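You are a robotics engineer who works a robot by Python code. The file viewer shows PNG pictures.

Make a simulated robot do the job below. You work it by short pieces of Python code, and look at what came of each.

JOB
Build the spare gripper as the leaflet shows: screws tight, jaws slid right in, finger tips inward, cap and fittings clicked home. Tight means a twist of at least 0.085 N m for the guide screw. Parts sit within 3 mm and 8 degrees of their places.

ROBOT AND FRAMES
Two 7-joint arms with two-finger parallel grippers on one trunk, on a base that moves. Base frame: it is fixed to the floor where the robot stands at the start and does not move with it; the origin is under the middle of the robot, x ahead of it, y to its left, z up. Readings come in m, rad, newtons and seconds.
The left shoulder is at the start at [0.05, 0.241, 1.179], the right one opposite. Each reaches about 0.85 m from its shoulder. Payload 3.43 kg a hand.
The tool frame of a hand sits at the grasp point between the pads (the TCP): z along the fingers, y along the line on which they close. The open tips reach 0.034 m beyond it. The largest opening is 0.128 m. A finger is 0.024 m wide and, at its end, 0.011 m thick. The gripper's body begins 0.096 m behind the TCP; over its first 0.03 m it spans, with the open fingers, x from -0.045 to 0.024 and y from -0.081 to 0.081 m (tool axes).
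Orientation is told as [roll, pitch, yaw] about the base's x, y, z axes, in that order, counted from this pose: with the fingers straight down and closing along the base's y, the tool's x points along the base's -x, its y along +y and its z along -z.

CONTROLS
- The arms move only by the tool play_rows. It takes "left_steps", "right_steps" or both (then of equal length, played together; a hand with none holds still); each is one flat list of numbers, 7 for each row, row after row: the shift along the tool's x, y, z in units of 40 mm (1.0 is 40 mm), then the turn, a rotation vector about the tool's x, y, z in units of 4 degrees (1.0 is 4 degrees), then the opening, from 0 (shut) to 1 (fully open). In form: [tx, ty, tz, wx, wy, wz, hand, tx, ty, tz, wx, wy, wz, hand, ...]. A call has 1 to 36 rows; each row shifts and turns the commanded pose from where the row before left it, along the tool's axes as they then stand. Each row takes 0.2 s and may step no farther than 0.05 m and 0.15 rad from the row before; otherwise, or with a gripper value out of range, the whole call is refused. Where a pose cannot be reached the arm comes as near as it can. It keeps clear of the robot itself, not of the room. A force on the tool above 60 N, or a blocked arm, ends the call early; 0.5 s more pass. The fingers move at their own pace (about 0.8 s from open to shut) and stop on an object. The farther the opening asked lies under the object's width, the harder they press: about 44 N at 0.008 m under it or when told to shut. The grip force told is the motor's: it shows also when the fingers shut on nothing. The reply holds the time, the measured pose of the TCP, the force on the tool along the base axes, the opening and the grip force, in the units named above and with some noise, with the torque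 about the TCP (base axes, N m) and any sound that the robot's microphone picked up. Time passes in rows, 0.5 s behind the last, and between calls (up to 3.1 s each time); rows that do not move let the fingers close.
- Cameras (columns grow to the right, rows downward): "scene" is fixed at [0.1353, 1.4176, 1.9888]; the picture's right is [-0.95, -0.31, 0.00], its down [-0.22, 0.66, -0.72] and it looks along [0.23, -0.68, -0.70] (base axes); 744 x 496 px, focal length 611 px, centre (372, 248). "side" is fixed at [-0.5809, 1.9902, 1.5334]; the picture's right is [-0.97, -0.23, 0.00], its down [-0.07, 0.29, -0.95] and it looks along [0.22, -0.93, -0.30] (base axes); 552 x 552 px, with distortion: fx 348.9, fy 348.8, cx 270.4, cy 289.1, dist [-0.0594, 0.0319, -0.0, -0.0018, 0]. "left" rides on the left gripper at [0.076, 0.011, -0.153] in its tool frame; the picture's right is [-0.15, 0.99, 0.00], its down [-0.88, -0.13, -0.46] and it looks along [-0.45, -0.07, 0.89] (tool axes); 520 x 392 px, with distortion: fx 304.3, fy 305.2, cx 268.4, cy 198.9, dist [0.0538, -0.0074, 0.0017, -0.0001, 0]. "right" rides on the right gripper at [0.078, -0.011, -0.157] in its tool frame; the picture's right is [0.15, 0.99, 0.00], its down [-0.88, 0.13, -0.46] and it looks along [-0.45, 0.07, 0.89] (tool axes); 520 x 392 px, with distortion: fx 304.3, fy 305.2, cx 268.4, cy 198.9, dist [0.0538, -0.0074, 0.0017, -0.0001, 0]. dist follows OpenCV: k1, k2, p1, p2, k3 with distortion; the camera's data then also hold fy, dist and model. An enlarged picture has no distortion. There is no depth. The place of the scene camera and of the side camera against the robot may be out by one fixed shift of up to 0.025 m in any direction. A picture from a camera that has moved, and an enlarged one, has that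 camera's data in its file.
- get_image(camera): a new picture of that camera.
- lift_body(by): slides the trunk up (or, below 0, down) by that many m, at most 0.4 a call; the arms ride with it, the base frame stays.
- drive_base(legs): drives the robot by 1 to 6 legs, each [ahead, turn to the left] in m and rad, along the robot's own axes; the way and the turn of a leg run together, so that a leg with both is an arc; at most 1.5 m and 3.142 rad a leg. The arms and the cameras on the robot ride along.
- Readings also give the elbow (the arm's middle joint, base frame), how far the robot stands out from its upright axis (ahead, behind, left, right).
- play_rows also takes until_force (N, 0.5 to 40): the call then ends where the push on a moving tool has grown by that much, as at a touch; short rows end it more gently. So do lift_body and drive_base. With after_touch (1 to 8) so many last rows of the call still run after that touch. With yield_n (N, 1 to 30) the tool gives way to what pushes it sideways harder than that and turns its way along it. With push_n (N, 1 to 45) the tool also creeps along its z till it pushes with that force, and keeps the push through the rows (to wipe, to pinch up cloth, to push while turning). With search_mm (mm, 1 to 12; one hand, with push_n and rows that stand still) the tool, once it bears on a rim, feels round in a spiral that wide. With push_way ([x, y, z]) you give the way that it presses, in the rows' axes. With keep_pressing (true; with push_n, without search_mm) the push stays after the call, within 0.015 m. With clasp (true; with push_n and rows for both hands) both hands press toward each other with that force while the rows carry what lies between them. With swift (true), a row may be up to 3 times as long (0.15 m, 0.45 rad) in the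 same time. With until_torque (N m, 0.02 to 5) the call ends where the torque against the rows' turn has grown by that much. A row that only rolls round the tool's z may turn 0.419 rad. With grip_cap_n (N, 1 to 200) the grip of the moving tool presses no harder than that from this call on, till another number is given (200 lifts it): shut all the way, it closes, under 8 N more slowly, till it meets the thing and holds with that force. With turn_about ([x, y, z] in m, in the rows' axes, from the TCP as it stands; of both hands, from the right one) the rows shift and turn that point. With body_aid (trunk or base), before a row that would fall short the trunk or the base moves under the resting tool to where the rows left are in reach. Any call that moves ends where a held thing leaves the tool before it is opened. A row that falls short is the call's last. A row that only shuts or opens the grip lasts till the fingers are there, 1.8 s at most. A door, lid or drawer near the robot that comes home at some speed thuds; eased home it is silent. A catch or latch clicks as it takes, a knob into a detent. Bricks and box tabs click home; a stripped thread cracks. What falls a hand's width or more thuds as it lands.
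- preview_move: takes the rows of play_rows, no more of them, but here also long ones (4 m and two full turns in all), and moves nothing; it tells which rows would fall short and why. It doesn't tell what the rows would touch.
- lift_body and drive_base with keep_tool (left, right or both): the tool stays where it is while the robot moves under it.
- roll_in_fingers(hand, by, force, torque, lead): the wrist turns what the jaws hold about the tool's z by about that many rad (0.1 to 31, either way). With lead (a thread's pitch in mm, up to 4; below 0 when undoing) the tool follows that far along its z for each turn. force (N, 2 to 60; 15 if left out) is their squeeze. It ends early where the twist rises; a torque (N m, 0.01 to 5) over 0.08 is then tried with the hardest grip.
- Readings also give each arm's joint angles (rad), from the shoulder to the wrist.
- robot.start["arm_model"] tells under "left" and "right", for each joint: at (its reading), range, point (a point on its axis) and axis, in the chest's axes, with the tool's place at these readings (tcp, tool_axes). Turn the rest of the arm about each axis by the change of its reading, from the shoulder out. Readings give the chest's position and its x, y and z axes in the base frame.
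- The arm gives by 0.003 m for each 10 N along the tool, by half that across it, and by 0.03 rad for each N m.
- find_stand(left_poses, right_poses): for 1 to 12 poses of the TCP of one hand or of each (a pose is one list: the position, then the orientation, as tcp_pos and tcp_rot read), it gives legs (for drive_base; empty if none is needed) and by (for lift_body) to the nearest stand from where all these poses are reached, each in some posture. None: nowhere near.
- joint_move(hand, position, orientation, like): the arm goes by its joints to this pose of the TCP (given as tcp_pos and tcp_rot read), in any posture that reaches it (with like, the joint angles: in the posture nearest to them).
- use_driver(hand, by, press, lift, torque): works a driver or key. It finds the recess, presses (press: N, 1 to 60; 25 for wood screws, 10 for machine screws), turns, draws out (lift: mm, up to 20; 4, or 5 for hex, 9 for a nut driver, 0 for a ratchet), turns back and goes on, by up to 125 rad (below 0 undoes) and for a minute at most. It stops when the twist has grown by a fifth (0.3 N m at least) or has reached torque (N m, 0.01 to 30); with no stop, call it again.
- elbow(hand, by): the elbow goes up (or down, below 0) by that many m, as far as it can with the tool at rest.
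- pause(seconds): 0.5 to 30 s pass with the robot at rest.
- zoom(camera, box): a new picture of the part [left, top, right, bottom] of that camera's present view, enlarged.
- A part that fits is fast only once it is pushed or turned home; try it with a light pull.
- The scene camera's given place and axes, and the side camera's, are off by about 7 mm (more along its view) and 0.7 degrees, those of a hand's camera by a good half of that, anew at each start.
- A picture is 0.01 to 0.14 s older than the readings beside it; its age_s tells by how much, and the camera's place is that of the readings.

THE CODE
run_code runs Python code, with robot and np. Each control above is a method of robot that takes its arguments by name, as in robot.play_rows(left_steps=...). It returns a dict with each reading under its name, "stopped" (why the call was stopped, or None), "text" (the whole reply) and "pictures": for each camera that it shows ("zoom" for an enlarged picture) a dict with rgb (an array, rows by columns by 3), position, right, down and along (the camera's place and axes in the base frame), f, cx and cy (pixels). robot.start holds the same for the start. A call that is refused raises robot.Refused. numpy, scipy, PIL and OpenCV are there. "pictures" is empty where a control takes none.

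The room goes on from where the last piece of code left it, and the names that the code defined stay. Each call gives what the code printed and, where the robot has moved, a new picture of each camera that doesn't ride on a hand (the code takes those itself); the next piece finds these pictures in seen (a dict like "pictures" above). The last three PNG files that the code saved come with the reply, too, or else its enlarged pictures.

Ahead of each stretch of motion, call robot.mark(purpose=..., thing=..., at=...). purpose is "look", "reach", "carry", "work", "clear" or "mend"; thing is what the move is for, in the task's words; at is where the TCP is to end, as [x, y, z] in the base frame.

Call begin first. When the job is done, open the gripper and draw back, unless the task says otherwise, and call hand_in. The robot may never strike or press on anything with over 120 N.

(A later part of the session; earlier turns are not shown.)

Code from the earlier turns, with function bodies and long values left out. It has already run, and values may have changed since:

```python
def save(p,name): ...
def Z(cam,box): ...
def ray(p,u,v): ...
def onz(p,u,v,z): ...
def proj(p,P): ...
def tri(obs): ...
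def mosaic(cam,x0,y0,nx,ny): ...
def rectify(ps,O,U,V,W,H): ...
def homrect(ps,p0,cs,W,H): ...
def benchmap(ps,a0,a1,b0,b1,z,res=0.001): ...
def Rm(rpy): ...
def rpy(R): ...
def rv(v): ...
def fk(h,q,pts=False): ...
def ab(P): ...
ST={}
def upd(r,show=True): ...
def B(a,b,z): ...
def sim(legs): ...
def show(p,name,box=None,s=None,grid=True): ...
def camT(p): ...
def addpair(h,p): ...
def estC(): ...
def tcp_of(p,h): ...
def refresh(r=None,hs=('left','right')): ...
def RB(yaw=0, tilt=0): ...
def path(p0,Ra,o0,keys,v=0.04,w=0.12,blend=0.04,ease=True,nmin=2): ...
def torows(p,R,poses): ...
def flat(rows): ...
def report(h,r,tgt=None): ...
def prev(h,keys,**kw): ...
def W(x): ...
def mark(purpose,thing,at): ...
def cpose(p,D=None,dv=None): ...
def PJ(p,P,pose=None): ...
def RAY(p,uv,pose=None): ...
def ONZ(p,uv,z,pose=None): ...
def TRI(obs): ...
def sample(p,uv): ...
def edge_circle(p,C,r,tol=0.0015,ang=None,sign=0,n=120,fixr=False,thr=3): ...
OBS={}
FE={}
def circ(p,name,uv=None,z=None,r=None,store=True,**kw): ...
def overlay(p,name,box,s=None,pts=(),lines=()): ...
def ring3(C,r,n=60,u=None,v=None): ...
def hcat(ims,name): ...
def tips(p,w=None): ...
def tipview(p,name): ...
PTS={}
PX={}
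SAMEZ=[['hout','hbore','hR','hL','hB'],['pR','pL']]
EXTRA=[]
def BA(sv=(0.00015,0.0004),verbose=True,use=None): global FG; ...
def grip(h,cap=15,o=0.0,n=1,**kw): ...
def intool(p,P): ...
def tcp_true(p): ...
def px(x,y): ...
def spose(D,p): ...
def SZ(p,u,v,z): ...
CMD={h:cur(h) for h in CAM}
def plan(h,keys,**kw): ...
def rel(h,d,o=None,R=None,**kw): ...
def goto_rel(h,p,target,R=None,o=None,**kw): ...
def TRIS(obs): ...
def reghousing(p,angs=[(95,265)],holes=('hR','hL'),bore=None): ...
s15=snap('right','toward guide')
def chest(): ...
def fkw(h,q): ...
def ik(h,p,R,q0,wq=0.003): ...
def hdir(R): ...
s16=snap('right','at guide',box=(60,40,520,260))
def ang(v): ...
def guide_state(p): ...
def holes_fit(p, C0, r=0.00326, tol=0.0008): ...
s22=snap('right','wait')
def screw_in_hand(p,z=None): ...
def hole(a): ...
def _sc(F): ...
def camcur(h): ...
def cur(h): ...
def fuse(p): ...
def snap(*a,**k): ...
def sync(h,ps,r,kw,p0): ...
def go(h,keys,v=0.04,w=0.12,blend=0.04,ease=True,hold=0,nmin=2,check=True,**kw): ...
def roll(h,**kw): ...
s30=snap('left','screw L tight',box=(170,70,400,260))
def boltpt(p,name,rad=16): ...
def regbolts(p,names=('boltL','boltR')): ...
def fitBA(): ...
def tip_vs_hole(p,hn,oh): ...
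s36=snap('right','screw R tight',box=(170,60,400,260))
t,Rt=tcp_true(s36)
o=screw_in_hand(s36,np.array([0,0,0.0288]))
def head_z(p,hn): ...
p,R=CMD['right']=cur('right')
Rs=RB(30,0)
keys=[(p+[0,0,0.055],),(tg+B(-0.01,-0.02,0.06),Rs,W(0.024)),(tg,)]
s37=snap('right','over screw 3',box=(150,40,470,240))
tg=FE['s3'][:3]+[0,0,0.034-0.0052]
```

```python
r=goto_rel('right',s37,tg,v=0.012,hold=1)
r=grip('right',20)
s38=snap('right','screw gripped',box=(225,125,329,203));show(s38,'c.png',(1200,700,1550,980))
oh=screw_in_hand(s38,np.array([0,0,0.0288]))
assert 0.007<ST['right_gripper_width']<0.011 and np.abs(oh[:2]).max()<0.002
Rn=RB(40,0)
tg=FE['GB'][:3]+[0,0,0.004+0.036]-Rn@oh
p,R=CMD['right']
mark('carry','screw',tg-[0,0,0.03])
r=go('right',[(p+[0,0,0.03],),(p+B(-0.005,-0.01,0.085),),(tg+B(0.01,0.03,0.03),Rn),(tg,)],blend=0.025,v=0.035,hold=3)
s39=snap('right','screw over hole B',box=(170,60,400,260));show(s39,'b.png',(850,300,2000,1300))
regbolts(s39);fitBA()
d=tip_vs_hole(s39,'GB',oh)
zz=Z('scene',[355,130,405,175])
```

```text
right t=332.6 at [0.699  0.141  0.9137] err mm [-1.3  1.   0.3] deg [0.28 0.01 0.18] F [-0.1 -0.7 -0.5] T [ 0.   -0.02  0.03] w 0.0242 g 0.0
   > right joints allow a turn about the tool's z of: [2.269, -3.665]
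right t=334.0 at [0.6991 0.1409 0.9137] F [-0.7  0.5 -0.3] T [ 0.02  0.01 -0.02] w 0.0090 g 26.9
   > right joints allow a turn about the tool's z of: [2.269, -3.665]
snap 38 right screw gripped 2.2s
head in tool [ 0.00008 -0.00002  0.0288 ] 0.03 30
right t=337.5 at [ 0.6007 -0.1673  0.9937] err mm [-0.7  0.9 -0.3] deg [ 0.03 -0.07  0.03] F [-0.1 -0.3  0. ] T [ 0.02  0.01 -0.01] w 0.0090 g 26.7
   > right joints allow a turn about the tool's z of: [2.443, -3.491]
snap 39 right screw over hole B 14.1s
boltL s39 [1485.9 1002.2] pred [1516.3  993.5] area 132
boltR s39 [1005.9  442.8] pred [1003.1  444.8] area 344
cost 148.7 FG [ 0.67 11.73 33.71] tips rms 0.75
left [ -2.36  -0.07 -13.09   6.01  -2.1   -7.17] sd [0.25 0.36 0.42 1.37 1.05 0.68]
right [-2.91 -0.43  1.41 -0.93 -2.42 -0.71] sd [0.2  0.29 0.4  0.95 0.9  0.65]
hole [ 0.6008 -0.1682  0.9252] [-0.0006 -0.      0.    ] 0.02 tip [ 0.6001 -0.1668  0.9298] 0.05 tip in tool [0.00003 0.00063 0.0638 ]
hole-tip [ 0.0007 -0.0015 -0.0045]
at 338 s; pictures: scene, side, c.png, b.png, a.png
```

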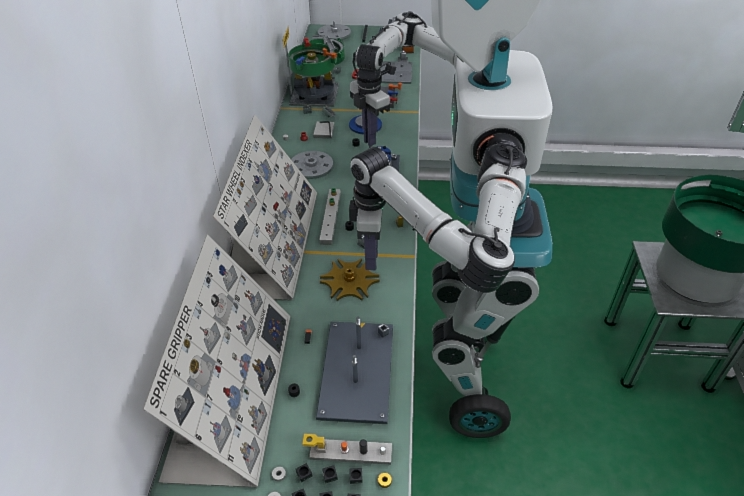

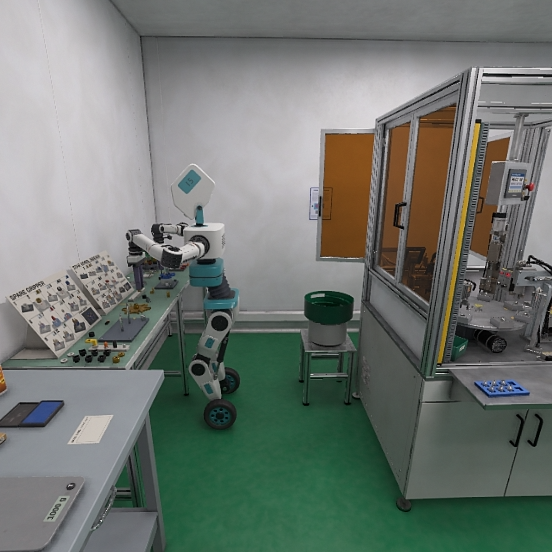

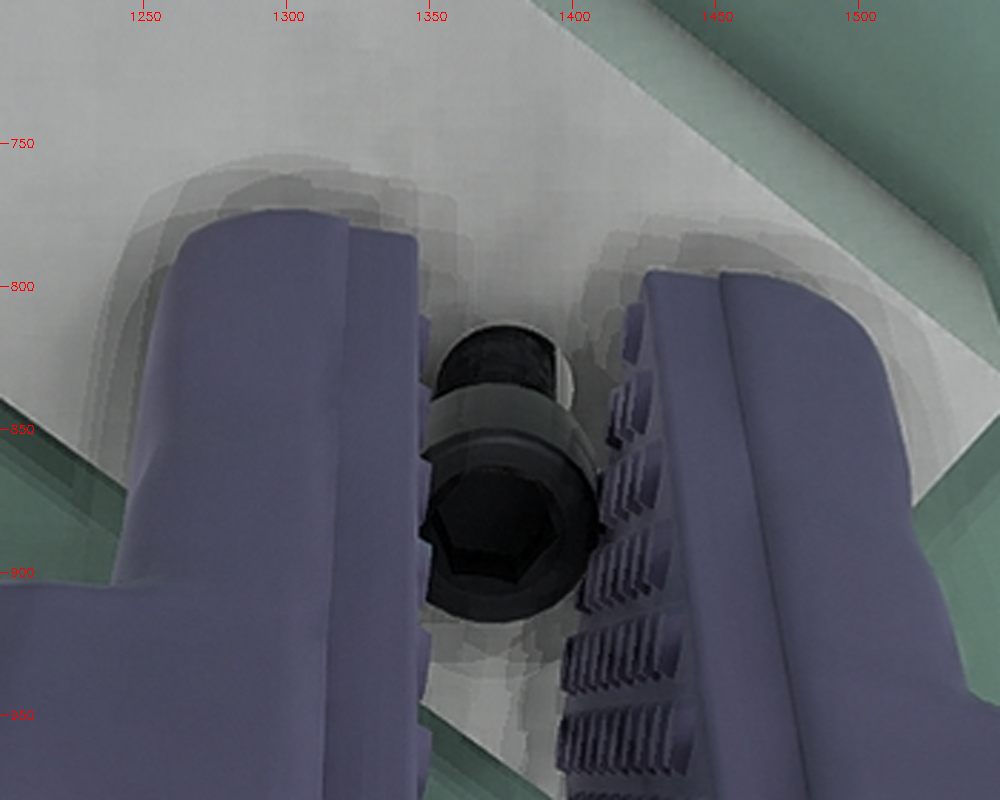

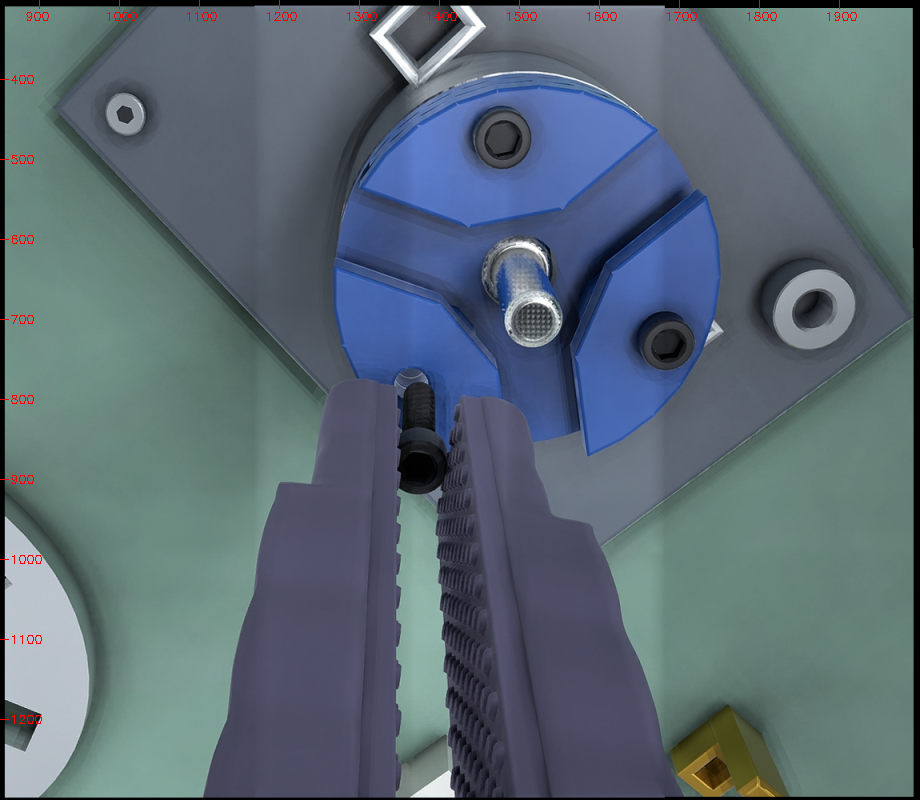

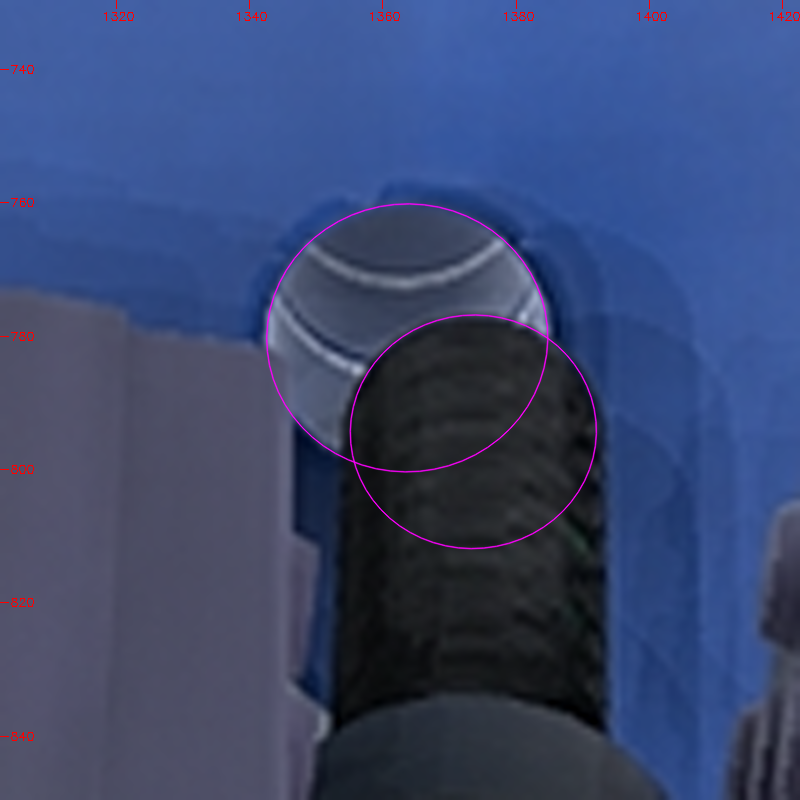

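```python
PTS['boltL']=[o for o in PTS['boltL'] if o[0]!=39]
def regbolts(p,names=('boltL','boltR')):
    for n in names:
        q=boltpt(p,n)
        if q is not None and np.linalg.norm(q-PJ(p,PX[n]))<11:
            PTS[n]=[o for o in PTS[n] if o[0]!=p['id']]+[(p['id'],q[0],q[1])]
fitBA();d=tip_vs_hole(s39,'GB',oh)
p,R=CMD['right'];dd=np.r_[d[:2],0]
mark('carry','screw',p+[0,0,-0.029])
r=go('right',[(p+dd+[0,0,-0.001],),(p+dd+[0,0,-0.032],)],v=0.003,blend=0.0005,until_force=3)
s40=snap('right','screw in B',box=(170,60,400,260));show(s40,'a.png',(850,300,2000,1300))
regbolts(s40,('boltR',));fitBA()
t,Rt=tcp_true(s40);o=screw_in_hand(s40,oh);print(ab(t),ab(t+Rt@o),ab(FE['hB'][:3]))
```

```text
cost 76.4 FG [ 0.67 11.74 33.72] tips rms 0.74
left [ -2.35  -0.07 -13.09   6.05  -2.14  -7.33] sd [0.25 0.36 0.41 1.37 1.05 0.68]
right [-2.85 -0.5   1.38 -1.27 -2.74 -0.64] sd [0.2  0.29 0.4  0.95 0.9  0.65]
hole [ 0.6015 -0.1682  0.9253] [ 0.0002 -0.      0.    ] 0.02 tip [ 0.6008 -0.1668  0.93  ] 0.04 tip in tool [0.00002 0.00063 0.0638 ]
hole-tip [ 0.0007 -0.0014 -0.0047]
right t=340.6 at [ 0.6013 -0.1679  0.9639] err mm [-0.7  1.4  1.9] deg [ 0.26 -0.07  0.06] F [ 0.9  3.  -2. ] T [ 0.08  0.01 -0.02] w 0.0089 g 26.2
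   > right joints allow a turn about the tool's z of: [2.269, -3.491]
   > stopped in row 13 (right hand): the force on the tool changed by as much as was asked; the commanded pose now lies on the row's line, as far along as the tool got
   STOPPED stopped in row 13 (right hand): the force on the tool changed by as much as was asked; the commanded pose now lies on the row's line, as far along as the tool got
snap 40 right screw in B 10.8s
boltR s40 [973.5 472.3] pred [969.4 468.7] area 417
cost 77.3 FG [ 0.68 11.74 33.74] tips rms 0.73
left [ -2.37  -0.08 -13.09   5.98  -2.05  -7.34] sd [0.25 0.36 0.41 1.37 1.05 0.68]
right [-2.87 -0.49  1.36 -1.21 -2.7  -0.7 ] sd [0.2  0.29 0.4  0.95 0.9  0.65]
head in tool [-0.00012 -0.00011  0.0288 ] 0.03 27
[ 0.6013 -0.1686  0.9639] [ 0.6015 -0.1685  0.9351] [ 0.6015 -0.1681  0.9053]
at 341 s; pictures: scene, side, a.png
```

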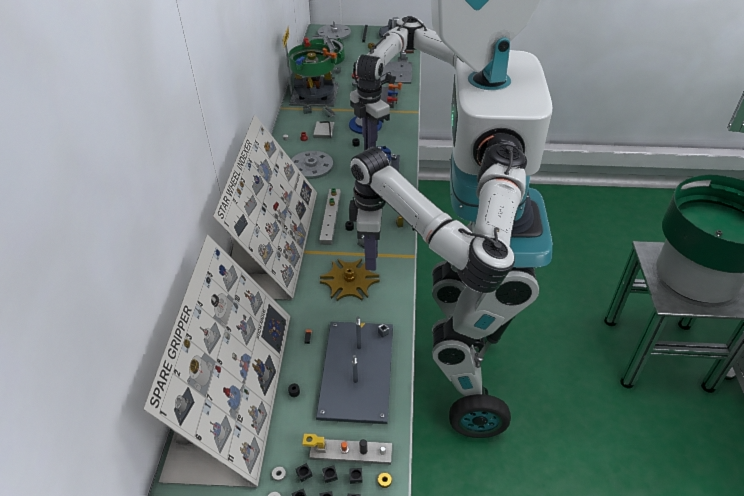

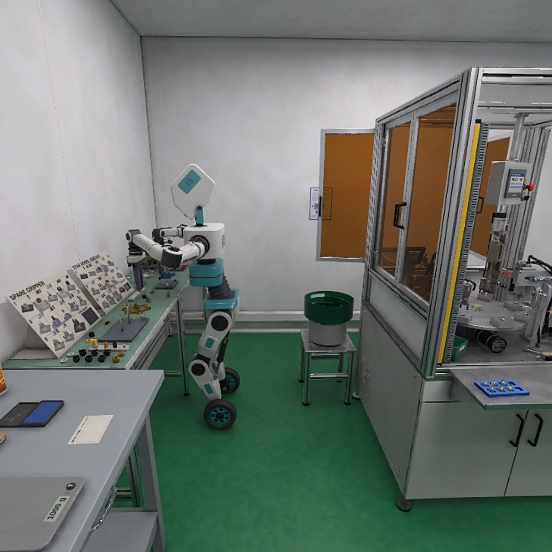

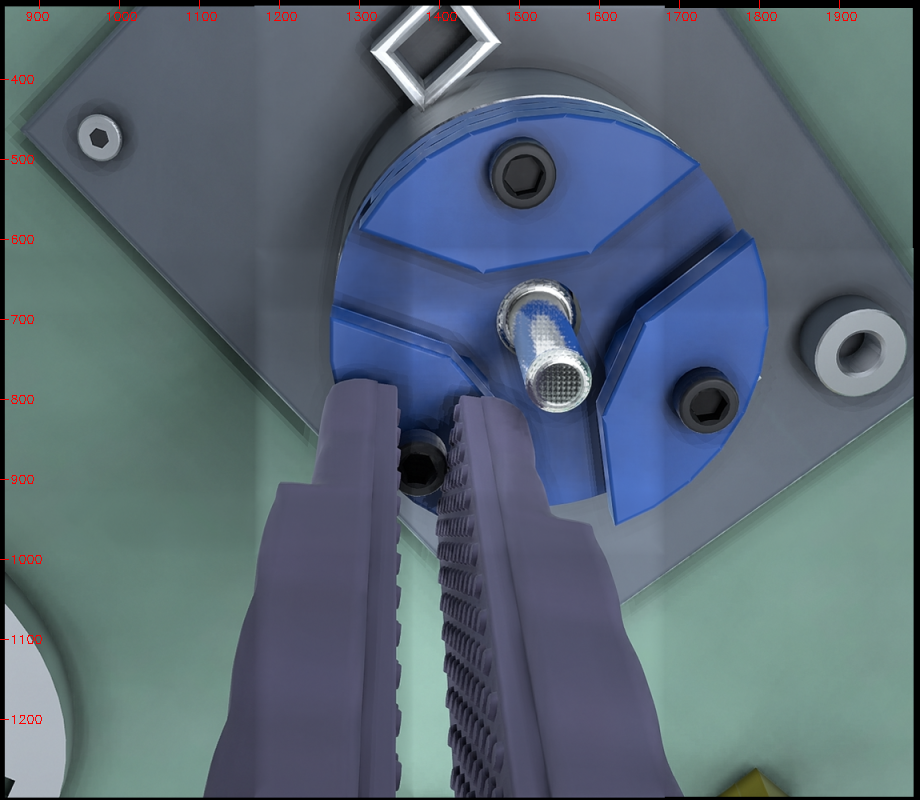

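```python
mark('work','screw',t+[0,0,-0.0045])
r=roll('right',by=31,force=15,torque=0.14,lead=1.0)
if not r['stopped'] and r['fingers rolled']<25:
    r=roll('right',by=14,force=15,torque=0.14,lead=1.0)
s41=snap('right','screw B tight',box=(170,60,400,260));show(s41,'a.png',(850,300,2000,1300))
regbolts(s41);fitBA();head_z(s41,'hB')
```

```text
right t=406.1 at [ 0.6016 -0.1683  0.9601] F [-0.9  1.  -0.2] T [-0.01  0.02  0.  ] w 0.0156 g 0.0
   > fingers rolled: 20.769
   > strokes: 8
yaw -70.45874455801932
right t=446.3 at [ 0.6019 -0.1688  0.96  ] F [-0.4  0.4 -0.4] T [ 0.    0.02 -0.01] w 0.0160 g 0.1
   > fingers rolled: 5.76
   > strokes: 5
   > stopped: the twist at the wrist rose to the torque asked for
   STOPPED the twist at the wrist rose to the torque asked for
yaw -58.41307087815012
snap 41 right screw B tight 8.1s
boltL s41 [1764.5  464. ] pred [1765.   458.4] area 436
boltR s41 [1193.9 1069.7] pred [1197.7 1073.2] area 381
cost 89.5 FG [ 0.68 11.74 33.77] tips rms 0.75
left [ -2.39  -0.1  -13.1    5.86  -2.02  -7.06] sd [0.25 0.36 0.41 1.37 1.05 0.68]
right [-2.9  -0.59  1.33 -1.47 -2.58 -0.79] sd [0.2  0.29 0.4  0.94 0.9  0.64]
head in tool [ 0.00017 -0.00015  0.0288 ] 0.03 35
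head z 0.9323 miss 0.1 guide top 0.9253
at 446 s; pictures: scene, side, a.png
```

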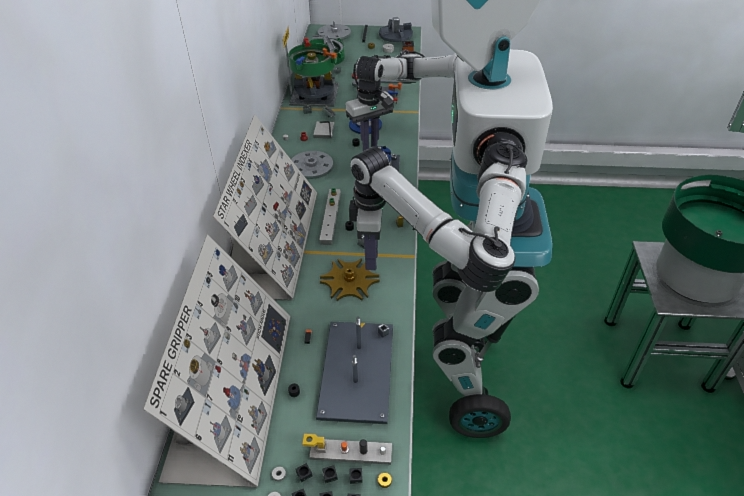

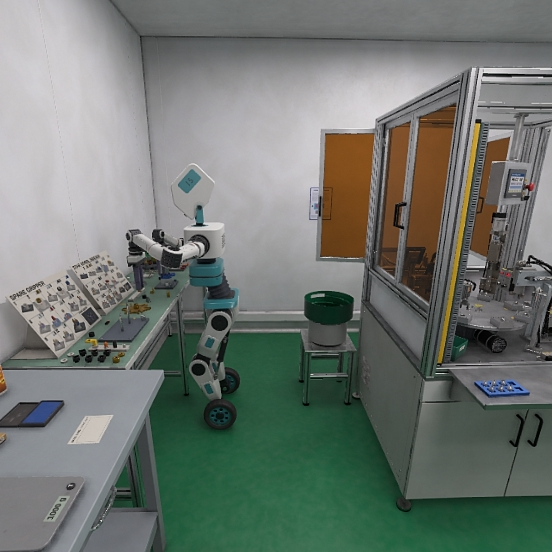

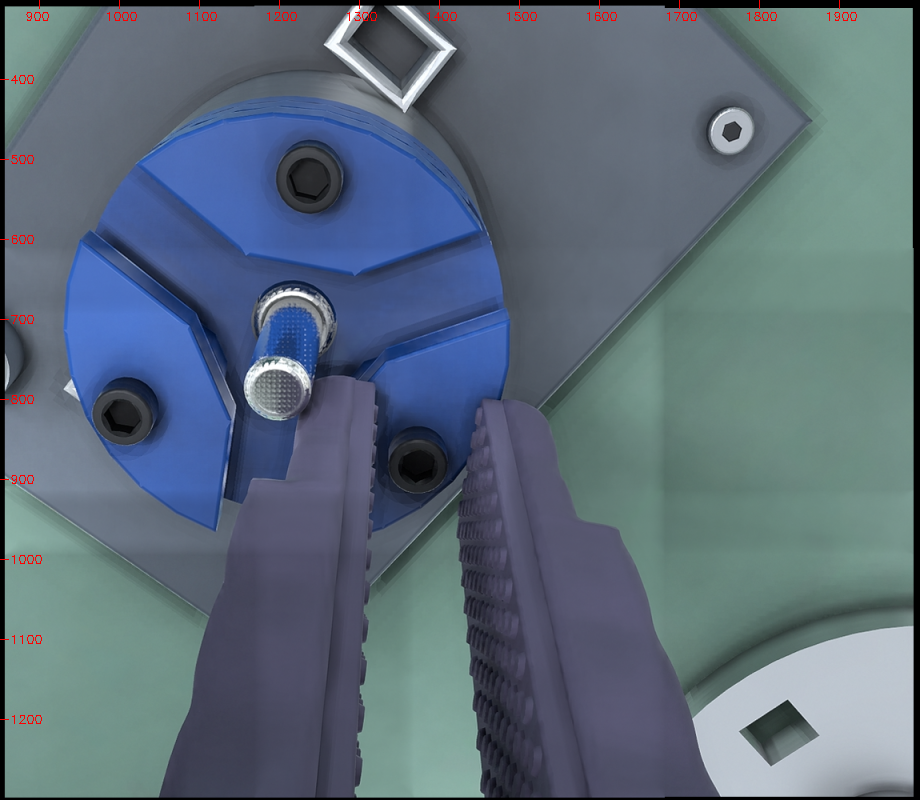

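```python
hs={}
cam=cpose(s41)[0]
for n in ('hB','hL','hR'):
    C=np.r_[FE[n][:2],0.9306];y=ang(C-cam)
    e=edge_circle(s41,C,0.00482,tol=0.001,ang=[(y-90,y+90)],sign=1);hs[n]=e['C'];print(n,ab(e['C']-C),round(e['r']*1000,2),round(e['rms'],2))
er=edge_circle(s41,np.r_[FE['hout'][:2],0.9438],0.005,tol=0.001);print('rod',ab(er['C']-FE['hout'][:3]),er['r'])
q=PJ(s41,hs['hB']);overlay(s41,'a.png',(q[0]-70,q[1]-70,q[0]+70,q[1]+60),lines=[ring3(hs['hB'],0.00482),ring3(np.r_[hs['hB'][:2],0.9253],0.005)]);
zz=Z('side',[158,272,184,298]);save(zz,'b.png')
```

```text
hB [ 0.0005 -0.0002  0.    ] 4.78 0.02
hL [ 0.0004 -0.0003  0.    ] 4.78 0.02
hR [ 0.0004 -0.0003  0.    ] 4.75 0.03
rod [ 0.0006 -0.0002  0.0385] 0.00500535279945029
at 446 s; pictures: a.png, b.png
```

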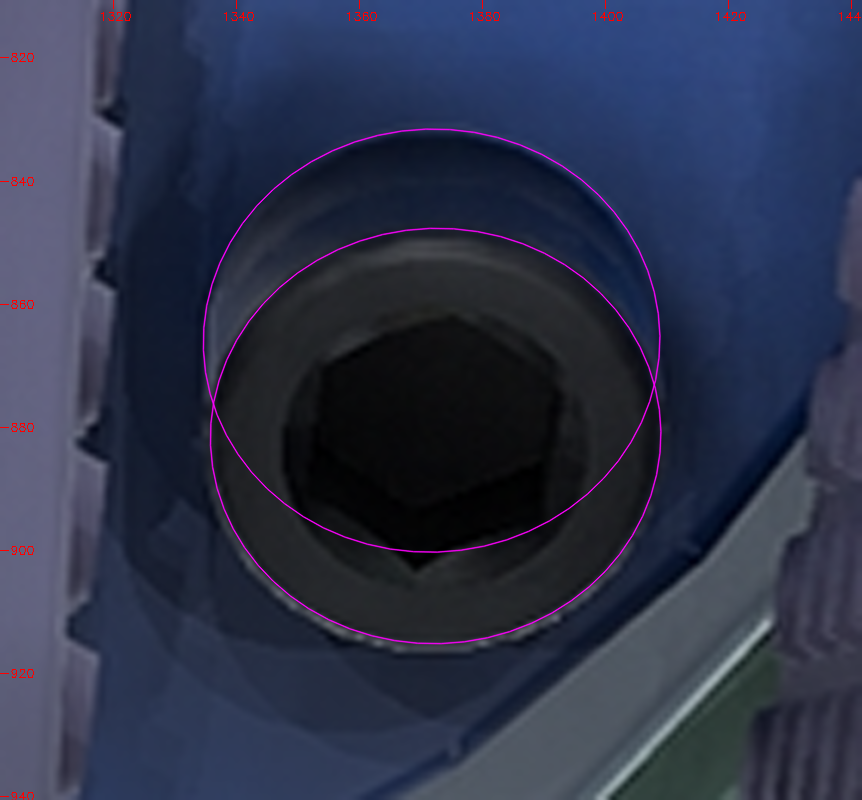

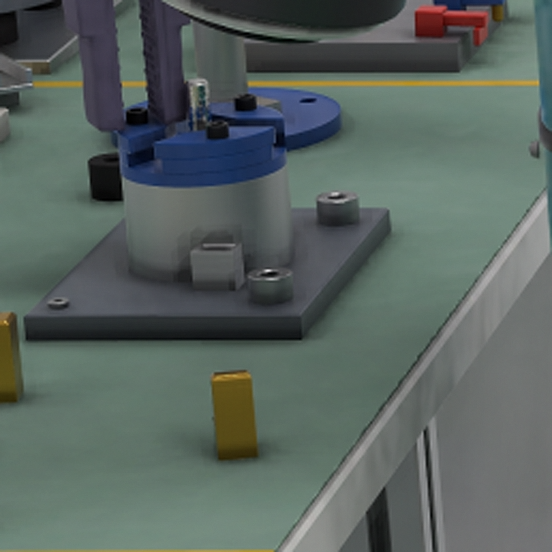

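```python
for n,m in (('SB','hB'),('SL','hL'),('SR','hR')): FE[n]=np.r_[FE[m][:2],0.9306,0.00478]
def heads(p,names=('SB','SL','SR'),half=90,tol=0.001):
    cam=cpose(p)[0]
    for n in names:
        y=ang(FE[n][:3]-cam);circ(p,n,tol=tol,ang=[(y-half,y+half)],sign=1)
heads(s41);heads(s40,('SL','SR'));heads(s39,('SL','SR'));heads(s36,('SR',));heads(s30,('SL',))
SAMEZ.append(['SB','SL','SR'])
EXTRA.append(lambda F:np.concatenate([(F[n][:2]-F[m][:2])/0.0001 for n,m in (('SB','hB'),('SL','hL'),('SR','hR'))]))
k=2600/1100
circ(s15,'coneT',(699*k,277*k),0.872,0.008,tol=0.0015,ang=[(-100,100)])
circ(s16,'coneT',(300+878*2300/1100,200+240*2300/1100),0.872,0.008,tol=0.0015,ang=[(-80,110)])
circ(s22,'coneT',(650*k,425*k),0.872,0.008,tol=0.0015,ang=[(-100,100)])
circ(s15,'capT',(677*k,375*k),0.862,0.0075,tol=0.0015,ang=[(-90,100)])
circ(s22,'capT',(632*k,483*k),0.862,0.0075,tol=0.0015,ang=[(-90,100)])
fitBA()
for n in ('SB','coneT','capT','hout'): print(n,ab(FE[n][:3]),FE[n][3])
c=FE['coneT'];cp=FE['capT']
i1=overlay(s16,None,(1930,450,2270,800),1.6,lines=[ring3(np.r_[c[:2],z],r_) for z,r_ in ((0.848,0.012),(0.853,0.012),(0.862,0.008))])
i2=overlay(s16,None,(1820,820,2050,1050),2.4,lines=[ring3(np.r_[cp[:2],z],cp[3]) for z in (0.848,cp[2])])
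hcat([i1,i2],'a.png')
```

```text
SB        s41 [ 0.6019 -0.1684  0.9306] r 4.78 rms 0.02 n 60
SL        s41 [ 0.5599 -0.1442  0.9306] r 4.78 rms 0.02 n 60
SR        s41 [ 0.5598 -0.1927  0.9306] r 4.75 rms 0.03 n 59
SL        s40 [ 0.5595 -0.1438  0.9306] r 4.81 rms 0.02 n 60
SR        s40 [ 0.5594 -0.1924  0.9306] r 4.85 rms 0.02 n 60
SL        s39 [ 0.5594 -0.1439  0.9306] r 4.84 rms 0.02 n 60
SR        s39 [ 0.5593 -0.1924  0.9306] r 4.84 rms 0.02 n 60
SR        s36 [ 0.5595 -0.1923  0.9306] r 4.76 rms 0.03 n 59
SL        s30 [ 0.5598 -0.1438  0.9306] r 4.77 rms 0.02 n 57
coneT     s15 [ 0.8343 -0.3404  0.872 ] r 8.74 rms 0.06 n 57
coneT     s16 [ 0.8345 -0.34    0.872 ] r 9.04 rms 0.04 n 61
coneT     s22 [ 0.8353 -0.3418  0.872 ] r 7.28 rms 0.11 n 36
capT      s15 [ 0.8937 -0.3385  0.862 ] r 8.46 rms 0.04 n 62
capT      s22 [ 0.894  -0.3387  0.862 ] r 7.81 rms 0.05 n 38
cost 203.9 FG [ 0.68 11.74 33.78] tips rms 0.72
left [ -2.49  -0.07 -13.11   6.01  -1.58  -7.13] sd [0.24 0.35 0.41 1.32 0.99 0.67]
right [-2.94 -0.72  1.36 -2.04 -2.39 -0.73] sd [0.17 0.27 0.4  0.86 0.78 0.63]
SB [ 0.6015 -0.1682  0.9308] 0.004775308196095062
coneT [ 0.8335 -0.3411  0.8734] 0.008609792634273594
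capT [ 0.8913 -0.3393  0.8655] 0.008089684047651997
hout [ 0.5735 -0.1682  0.9053] 0.035981231344931364
at 446 s; pictures: a.png
```

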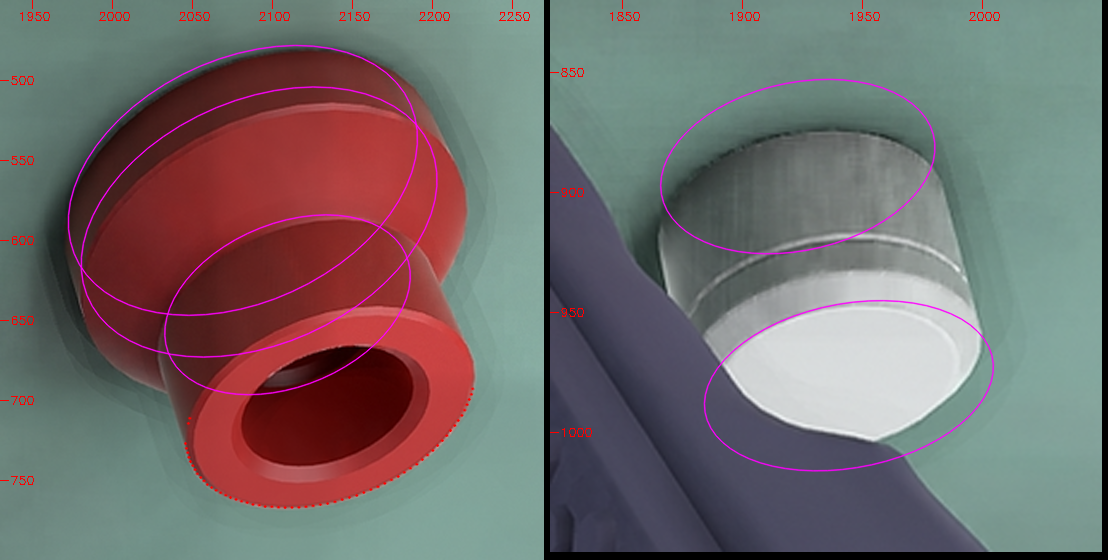

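```python
for n in ('coneT','capT'):
    FE.pop(n)
    for kk in list(OBS):
        if kk[0]==n: OBS.pop(kk)
fitBA()
CONE=B(0.8345,-0.340,0.872)
p,R=CMD['right']=cur('right')
tg=CONE+[0,0,0.034+0.045]
mark('reach','red cone',CONE+[0,0,0.028])
r=go('right',[(p+[0,0,0.05],),(tg+B(-0.03,0.02,0.05),RB(-5,0),W(0.034)),(tg,RB(0,0))],blend=0.035,hold=2)
print(ST['right_joint angles'])
s42=snap('right','over cone');show(s42,'a.png')
```

```text
cost 94.1 FG [ 0.67 11.74 33.78] tips rms 0.72
left [ -2.48  -0.04 -13.1    6.13  -1.66  -7.11] sd [0.24 0.35 0.41 1.31 0.99 0.67]
right [-2.93 -0.63  1.37 -1.6  -2.47 -0.64] sd [0.18 0.28 0.4  0.88 0.79 0.63]
right t=449.8 at [ 0.8356 -0.3388  0.9503] err mm [ 1.1  1.2 -0.7] deg [0.07 0.44 0.05] F [-0.2 -0.7 -0.3] T [-0.    0.02 -0.01] w 0.0341 g 0.1
   > right joints allow a turn about the tool's z of: [2.793, -3.142]
[1.461, 0.627, -1.314, 0.904, 1.384, -1.67, 0.258]
snap 42 right over cone 23.5s
at 450 s; pictures: scene, side, a.png
```

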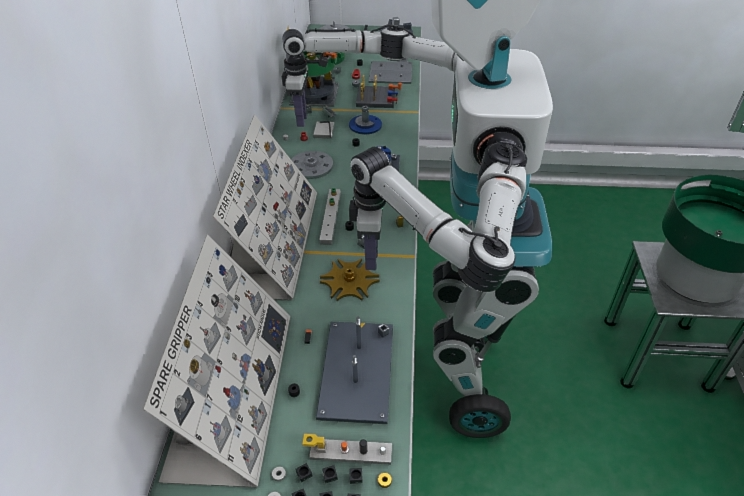

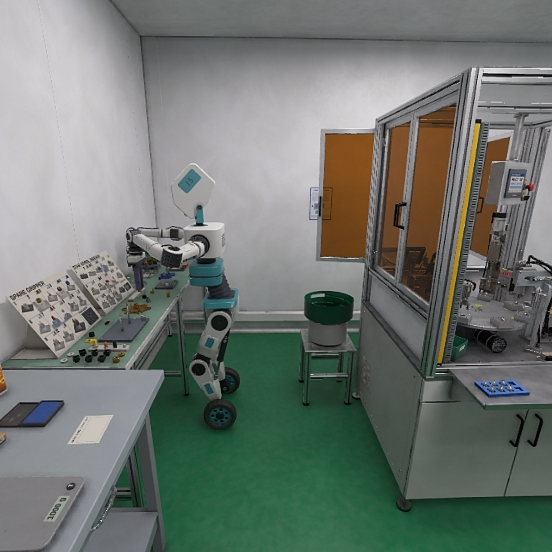

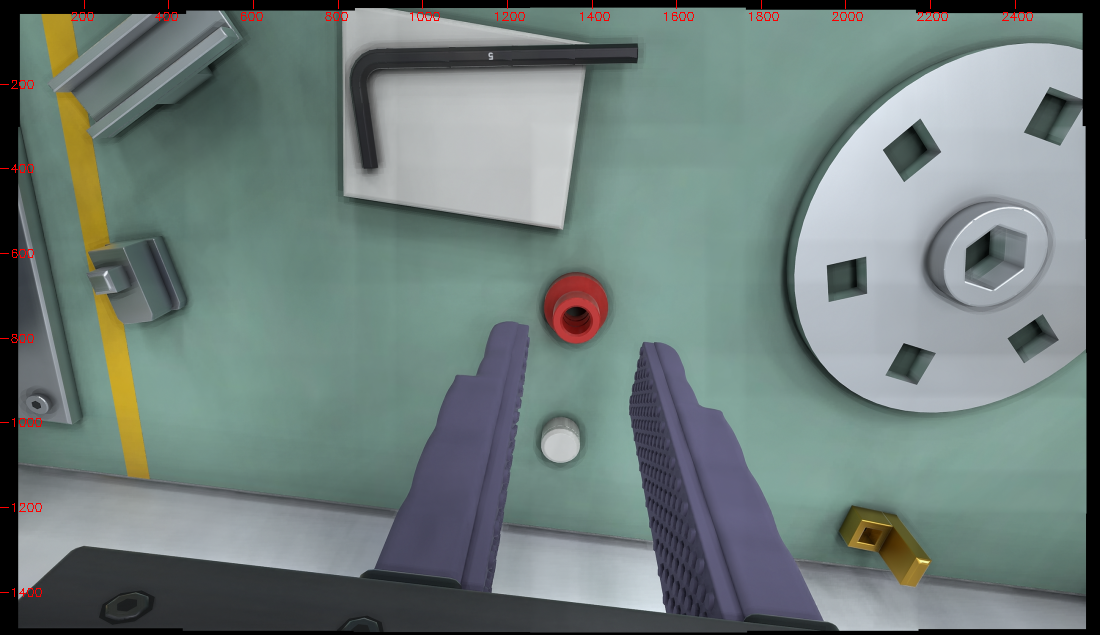

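```python
save(Z('side',[130,248,172,290]),'a.png')
save(Z('side',[160,245,210,295]),'b.png')
save(Z('scene',[215,215,310,310]),'c.png')
```

```text
at 450 s; pictures: a.png, b.png, c.png
```

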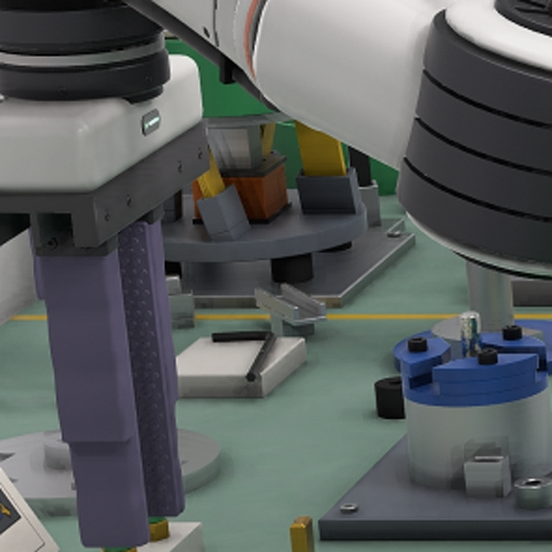

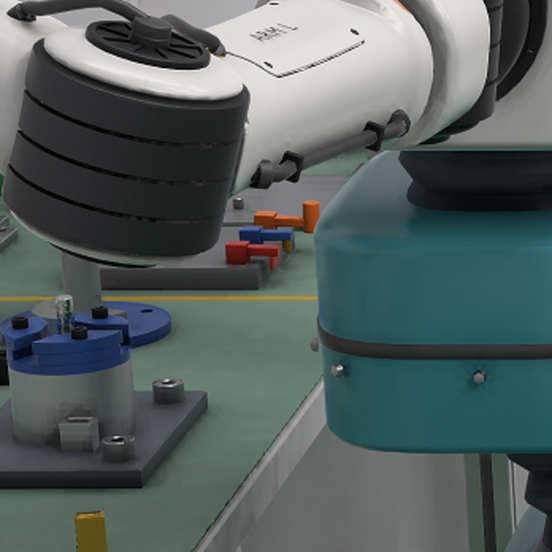

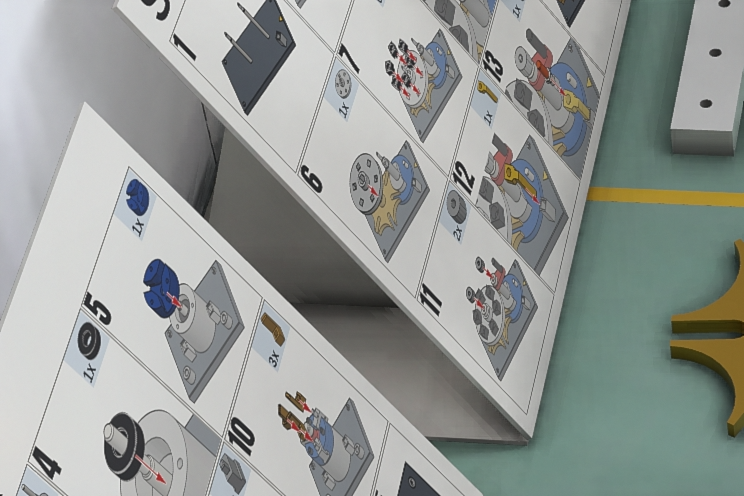

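```python
k=2600/1100
res={}
for z in (0.870,0.872,0.874):
    e=edge_circle(s42,ONZ(s42,(1362,752),z),0.0088,tol=0.0008,ang=[(-100,100)],sign=0);print(z,ab(e['C']),e['r'],e['rms'])
eb_=edge_circle(s42,np.r_[e['C'][:2],0.854],0.013,tol=0.0015,ang=[(80,280)]);print('base',ab(eb_['C']),eb_['r'],eb_['rms'])
e=edge_circle(s42,ONZ(s42,(1362,752),0.872),0.0088,tol=0.0008,ang=[(-100,100)])
e16=edge_circle(s16,e['C'],0.0088,tol=0.0012,ang=[(-60,110)]);print(ab(e16['C']),e16['r'],e16['rms'])
ec=edge_circle(s42,ONZ(s42,(1325,1049),0.86),0.0082,tol=0.001,ang=[(-90,90)]);print('cap',ab(ec['C']),ec['r'],ec['rms'])
ec15=edge_circle(s15,ec['C'],0.0082,tol=0.0012,ang=[(-70,110)]);print('cap',ab(ec15['C']),ec15['r'],ec15['rms'])
c=e['C']
i1=overlay(s42,None,(1260,620,1460,840),2.7,lines=[ring3(np.r_[c[:2],z],r_) for z,r_ in ((0.848,0.013),(0.872,e['r']))])
i2=overlay(s42,None,(1250,960,1400,1120),3.6,lines=[ring3(np.r_[ec['C'][:2],z],ec['r']) for z in (0.848,0.86)])
hcat([i1,i2],'a.png')
```

```text
0.87 [ 0.8353 -0.3395  0.87  ] 0.008764553748074992 0.06294371021036739
0.872 [ 0.8334 -0.34    0.872 ] 0.008951311446257897 0.1083847530303772
0.874 [ 0.8327 -0.3401  0.874 ] 0.00888144513528092 0.10965788101121422
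base [ 0.8328 -0.34    0.854 ] 0.01257895784965358 0.03109124514210119
[ 0.8346 -0.34    0.872 ] 0.009010831160424447 0.043919210554832555
cap [ 0.8953 -0.3372  0.86  ] 0.0084890931794423 0.02219817186117378
cap [ 0.8951 -0.3381  0.86  ] 0.008509644767842956 0.030995226517715274
at 450 s; pictures: a.png
```

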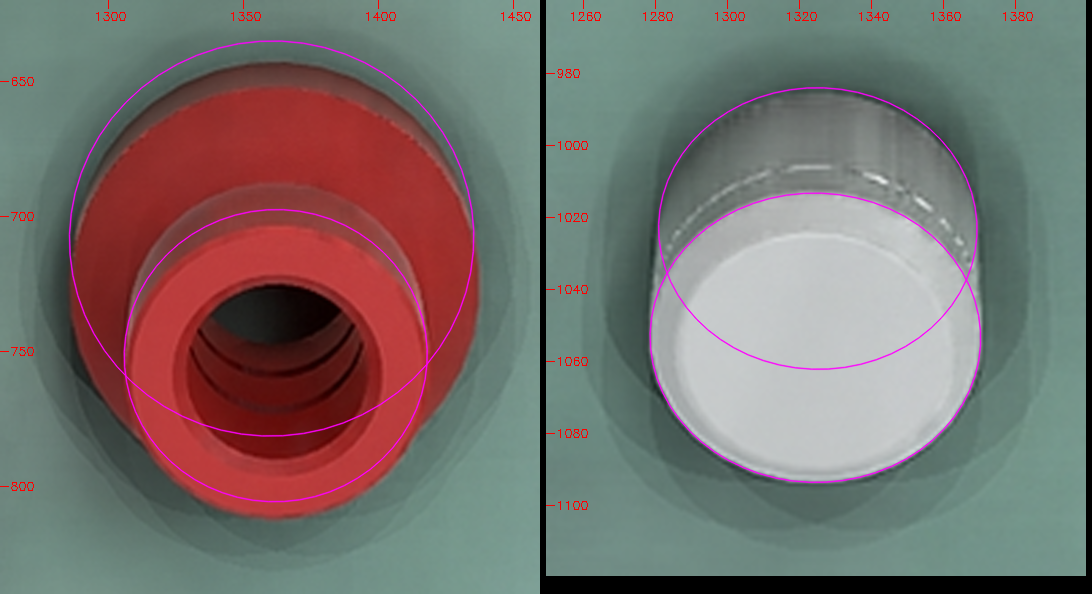

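```python
e=edge_circle(s42,ONZ(s42,(1362.5,758),0.872),0.0088,tol=0.0004);print(ab(e['C']),e['r'],e['rms'])
tg=e['C']+[0,0,0.034-0.0065]
r=goto_rel('right',s42,tg,R=RB(0,0),o=W(0.03),v=0.02,hold=1)
r=grip('right',15)
s43=snap('right','cone gripped',box=(225,125,329,203))
t,Rt=tcp_true(s43);C=t+Rt@np.array([0,0,0.0275])
e=edge_circle(s43,C,0.0063,tol=0.0012,sign=1);print(intool(s43,e['C']),e['r'],e['rms'])
overlay(s43,'a.png',(1200,700,1550,1000),lines=[ring3(e['C'],e['r']),ring3(e['C'],0.009),ring3(e['C']-[0,0,0.024],0.013)]);
```

```text
[ 0.8343 -0.3398  0.872 ] 0.00901250475279081 0.029089489957419955
right t=451.2 at [ 0.8339 -0.3387  0.8992] err mm [ 0.5  2.1 -0.9] deg [ 0.05 -0.05  0.09] F [-0.2  0.6  0.4] T [0.03 0.03 0.  ] w 0.0311 g 0.0
   > right joints allow a turn about the tool's z of: [2.793, -3.142]
right t=452.7 at [ 0.8339 -0.3387  0.8991] F [0.2 0.3 0. ] T [ 0.01 -0.01  0.  ] w 0.0171 g 12.3
   > right joints allow a turn about the tool's z of: [2.793, -3.142]
snap 43 right cone gripped 1.5s
[-0.00075  0.       0.02751] 0.005389824480277451 0.02928124215735277
at 453 s; pictures: scene, side, a.png
```

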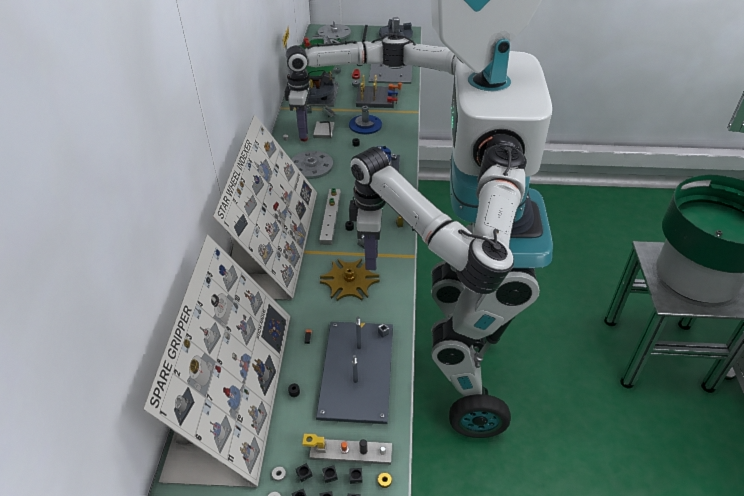

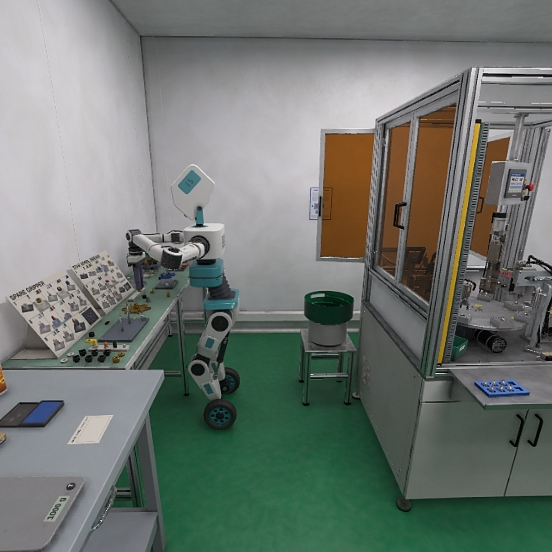

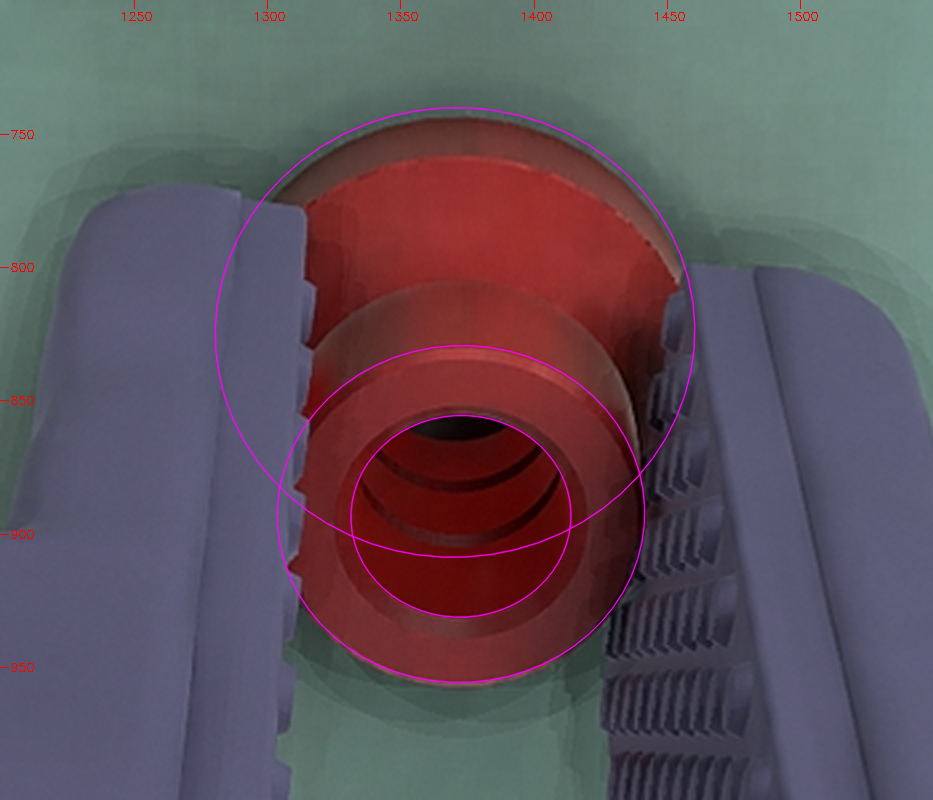

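```python
oc=intool(s43,e['C'])
H=FE['hout'][:3].copy();ROD=np.r_[H[:2],0.9438]
Rn=RB(0,0);tg=ROD+[0,0,0.004+0.024]-Rn@oc
p,R=CMD['right']
mark('carry','red cone',tg-[0,0,0.034])
r=go('right',[(p+B(-0.005,0,0.07),),(tg+B(0.03,-0.02,0.025),Rn),(tg,)],blend=0.04,hold=3)
s44=snap('right','cone over rod',box=(170,60,400,260))
regbolts(s44);heads(s44,('SL','SR'));fitBA()
t,Rt=tcp_true(s44);e=edge_circle(s44,t+Rt@oc,0.0054,tol=0.0004,sign=1);print(ab(e['C']-t-Rt@oc),'cone-H',ab(e['C']-FE['hout'][:3]))
overlay(s44,'a.png',(1000,450,1750,1150),lines=[ring3(e['C'],e['r']),ring3(np.r_[FE['hout'][:2],0.9438],0.005)]);
save(Z('scene',[355,130,405,175]),'b.png')
```

```text
right t=455.8 at [ 0.5719 -0.168   1.0003] err mm [-0.8  0.1  1. ] deg [ 0.13 -0.05  0.05] F [-0.   0.7 -0.2] T [ 0.04 -0.01  0.01] w 0.0171 g 13.2
   > right joints allow a turn about the tool's z of: [1.571, -4.363]
snap 44 right cone over rod 7.9s
boltL s44 [1667.2  946.2] pred [1667.1  945.4] area 212
boltR s44 [974.  851.3] pred [974.4 849. ] area 231
SL        s44 [ 0.5596 -0.144   0.9308] r 4.75 rms 0.02 n 60
SR        s44 [ 0.5596 -0.1925  0.9308] r 4.77 rms 0.02 n 60
cost 96.3 FG [ 0.67 11.74 33.81] tips rms 0.71
left [ -2.49  -0.02 -13.11   6.1   -1.64  -7.03] sd [0.24 0.35 0.41 1.31 0.99 0.67]
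right [-2.84 -0.66  1.36 -1.57 -2.68 -0.61] sd [0.17 0.27 0.4  0.86 0.77 0.63]
[-0.  0. -0.] cone-H [-0.0008  0.0003  0.0674]
at 456 s; pictures: scene, side, a.png, b.png
```

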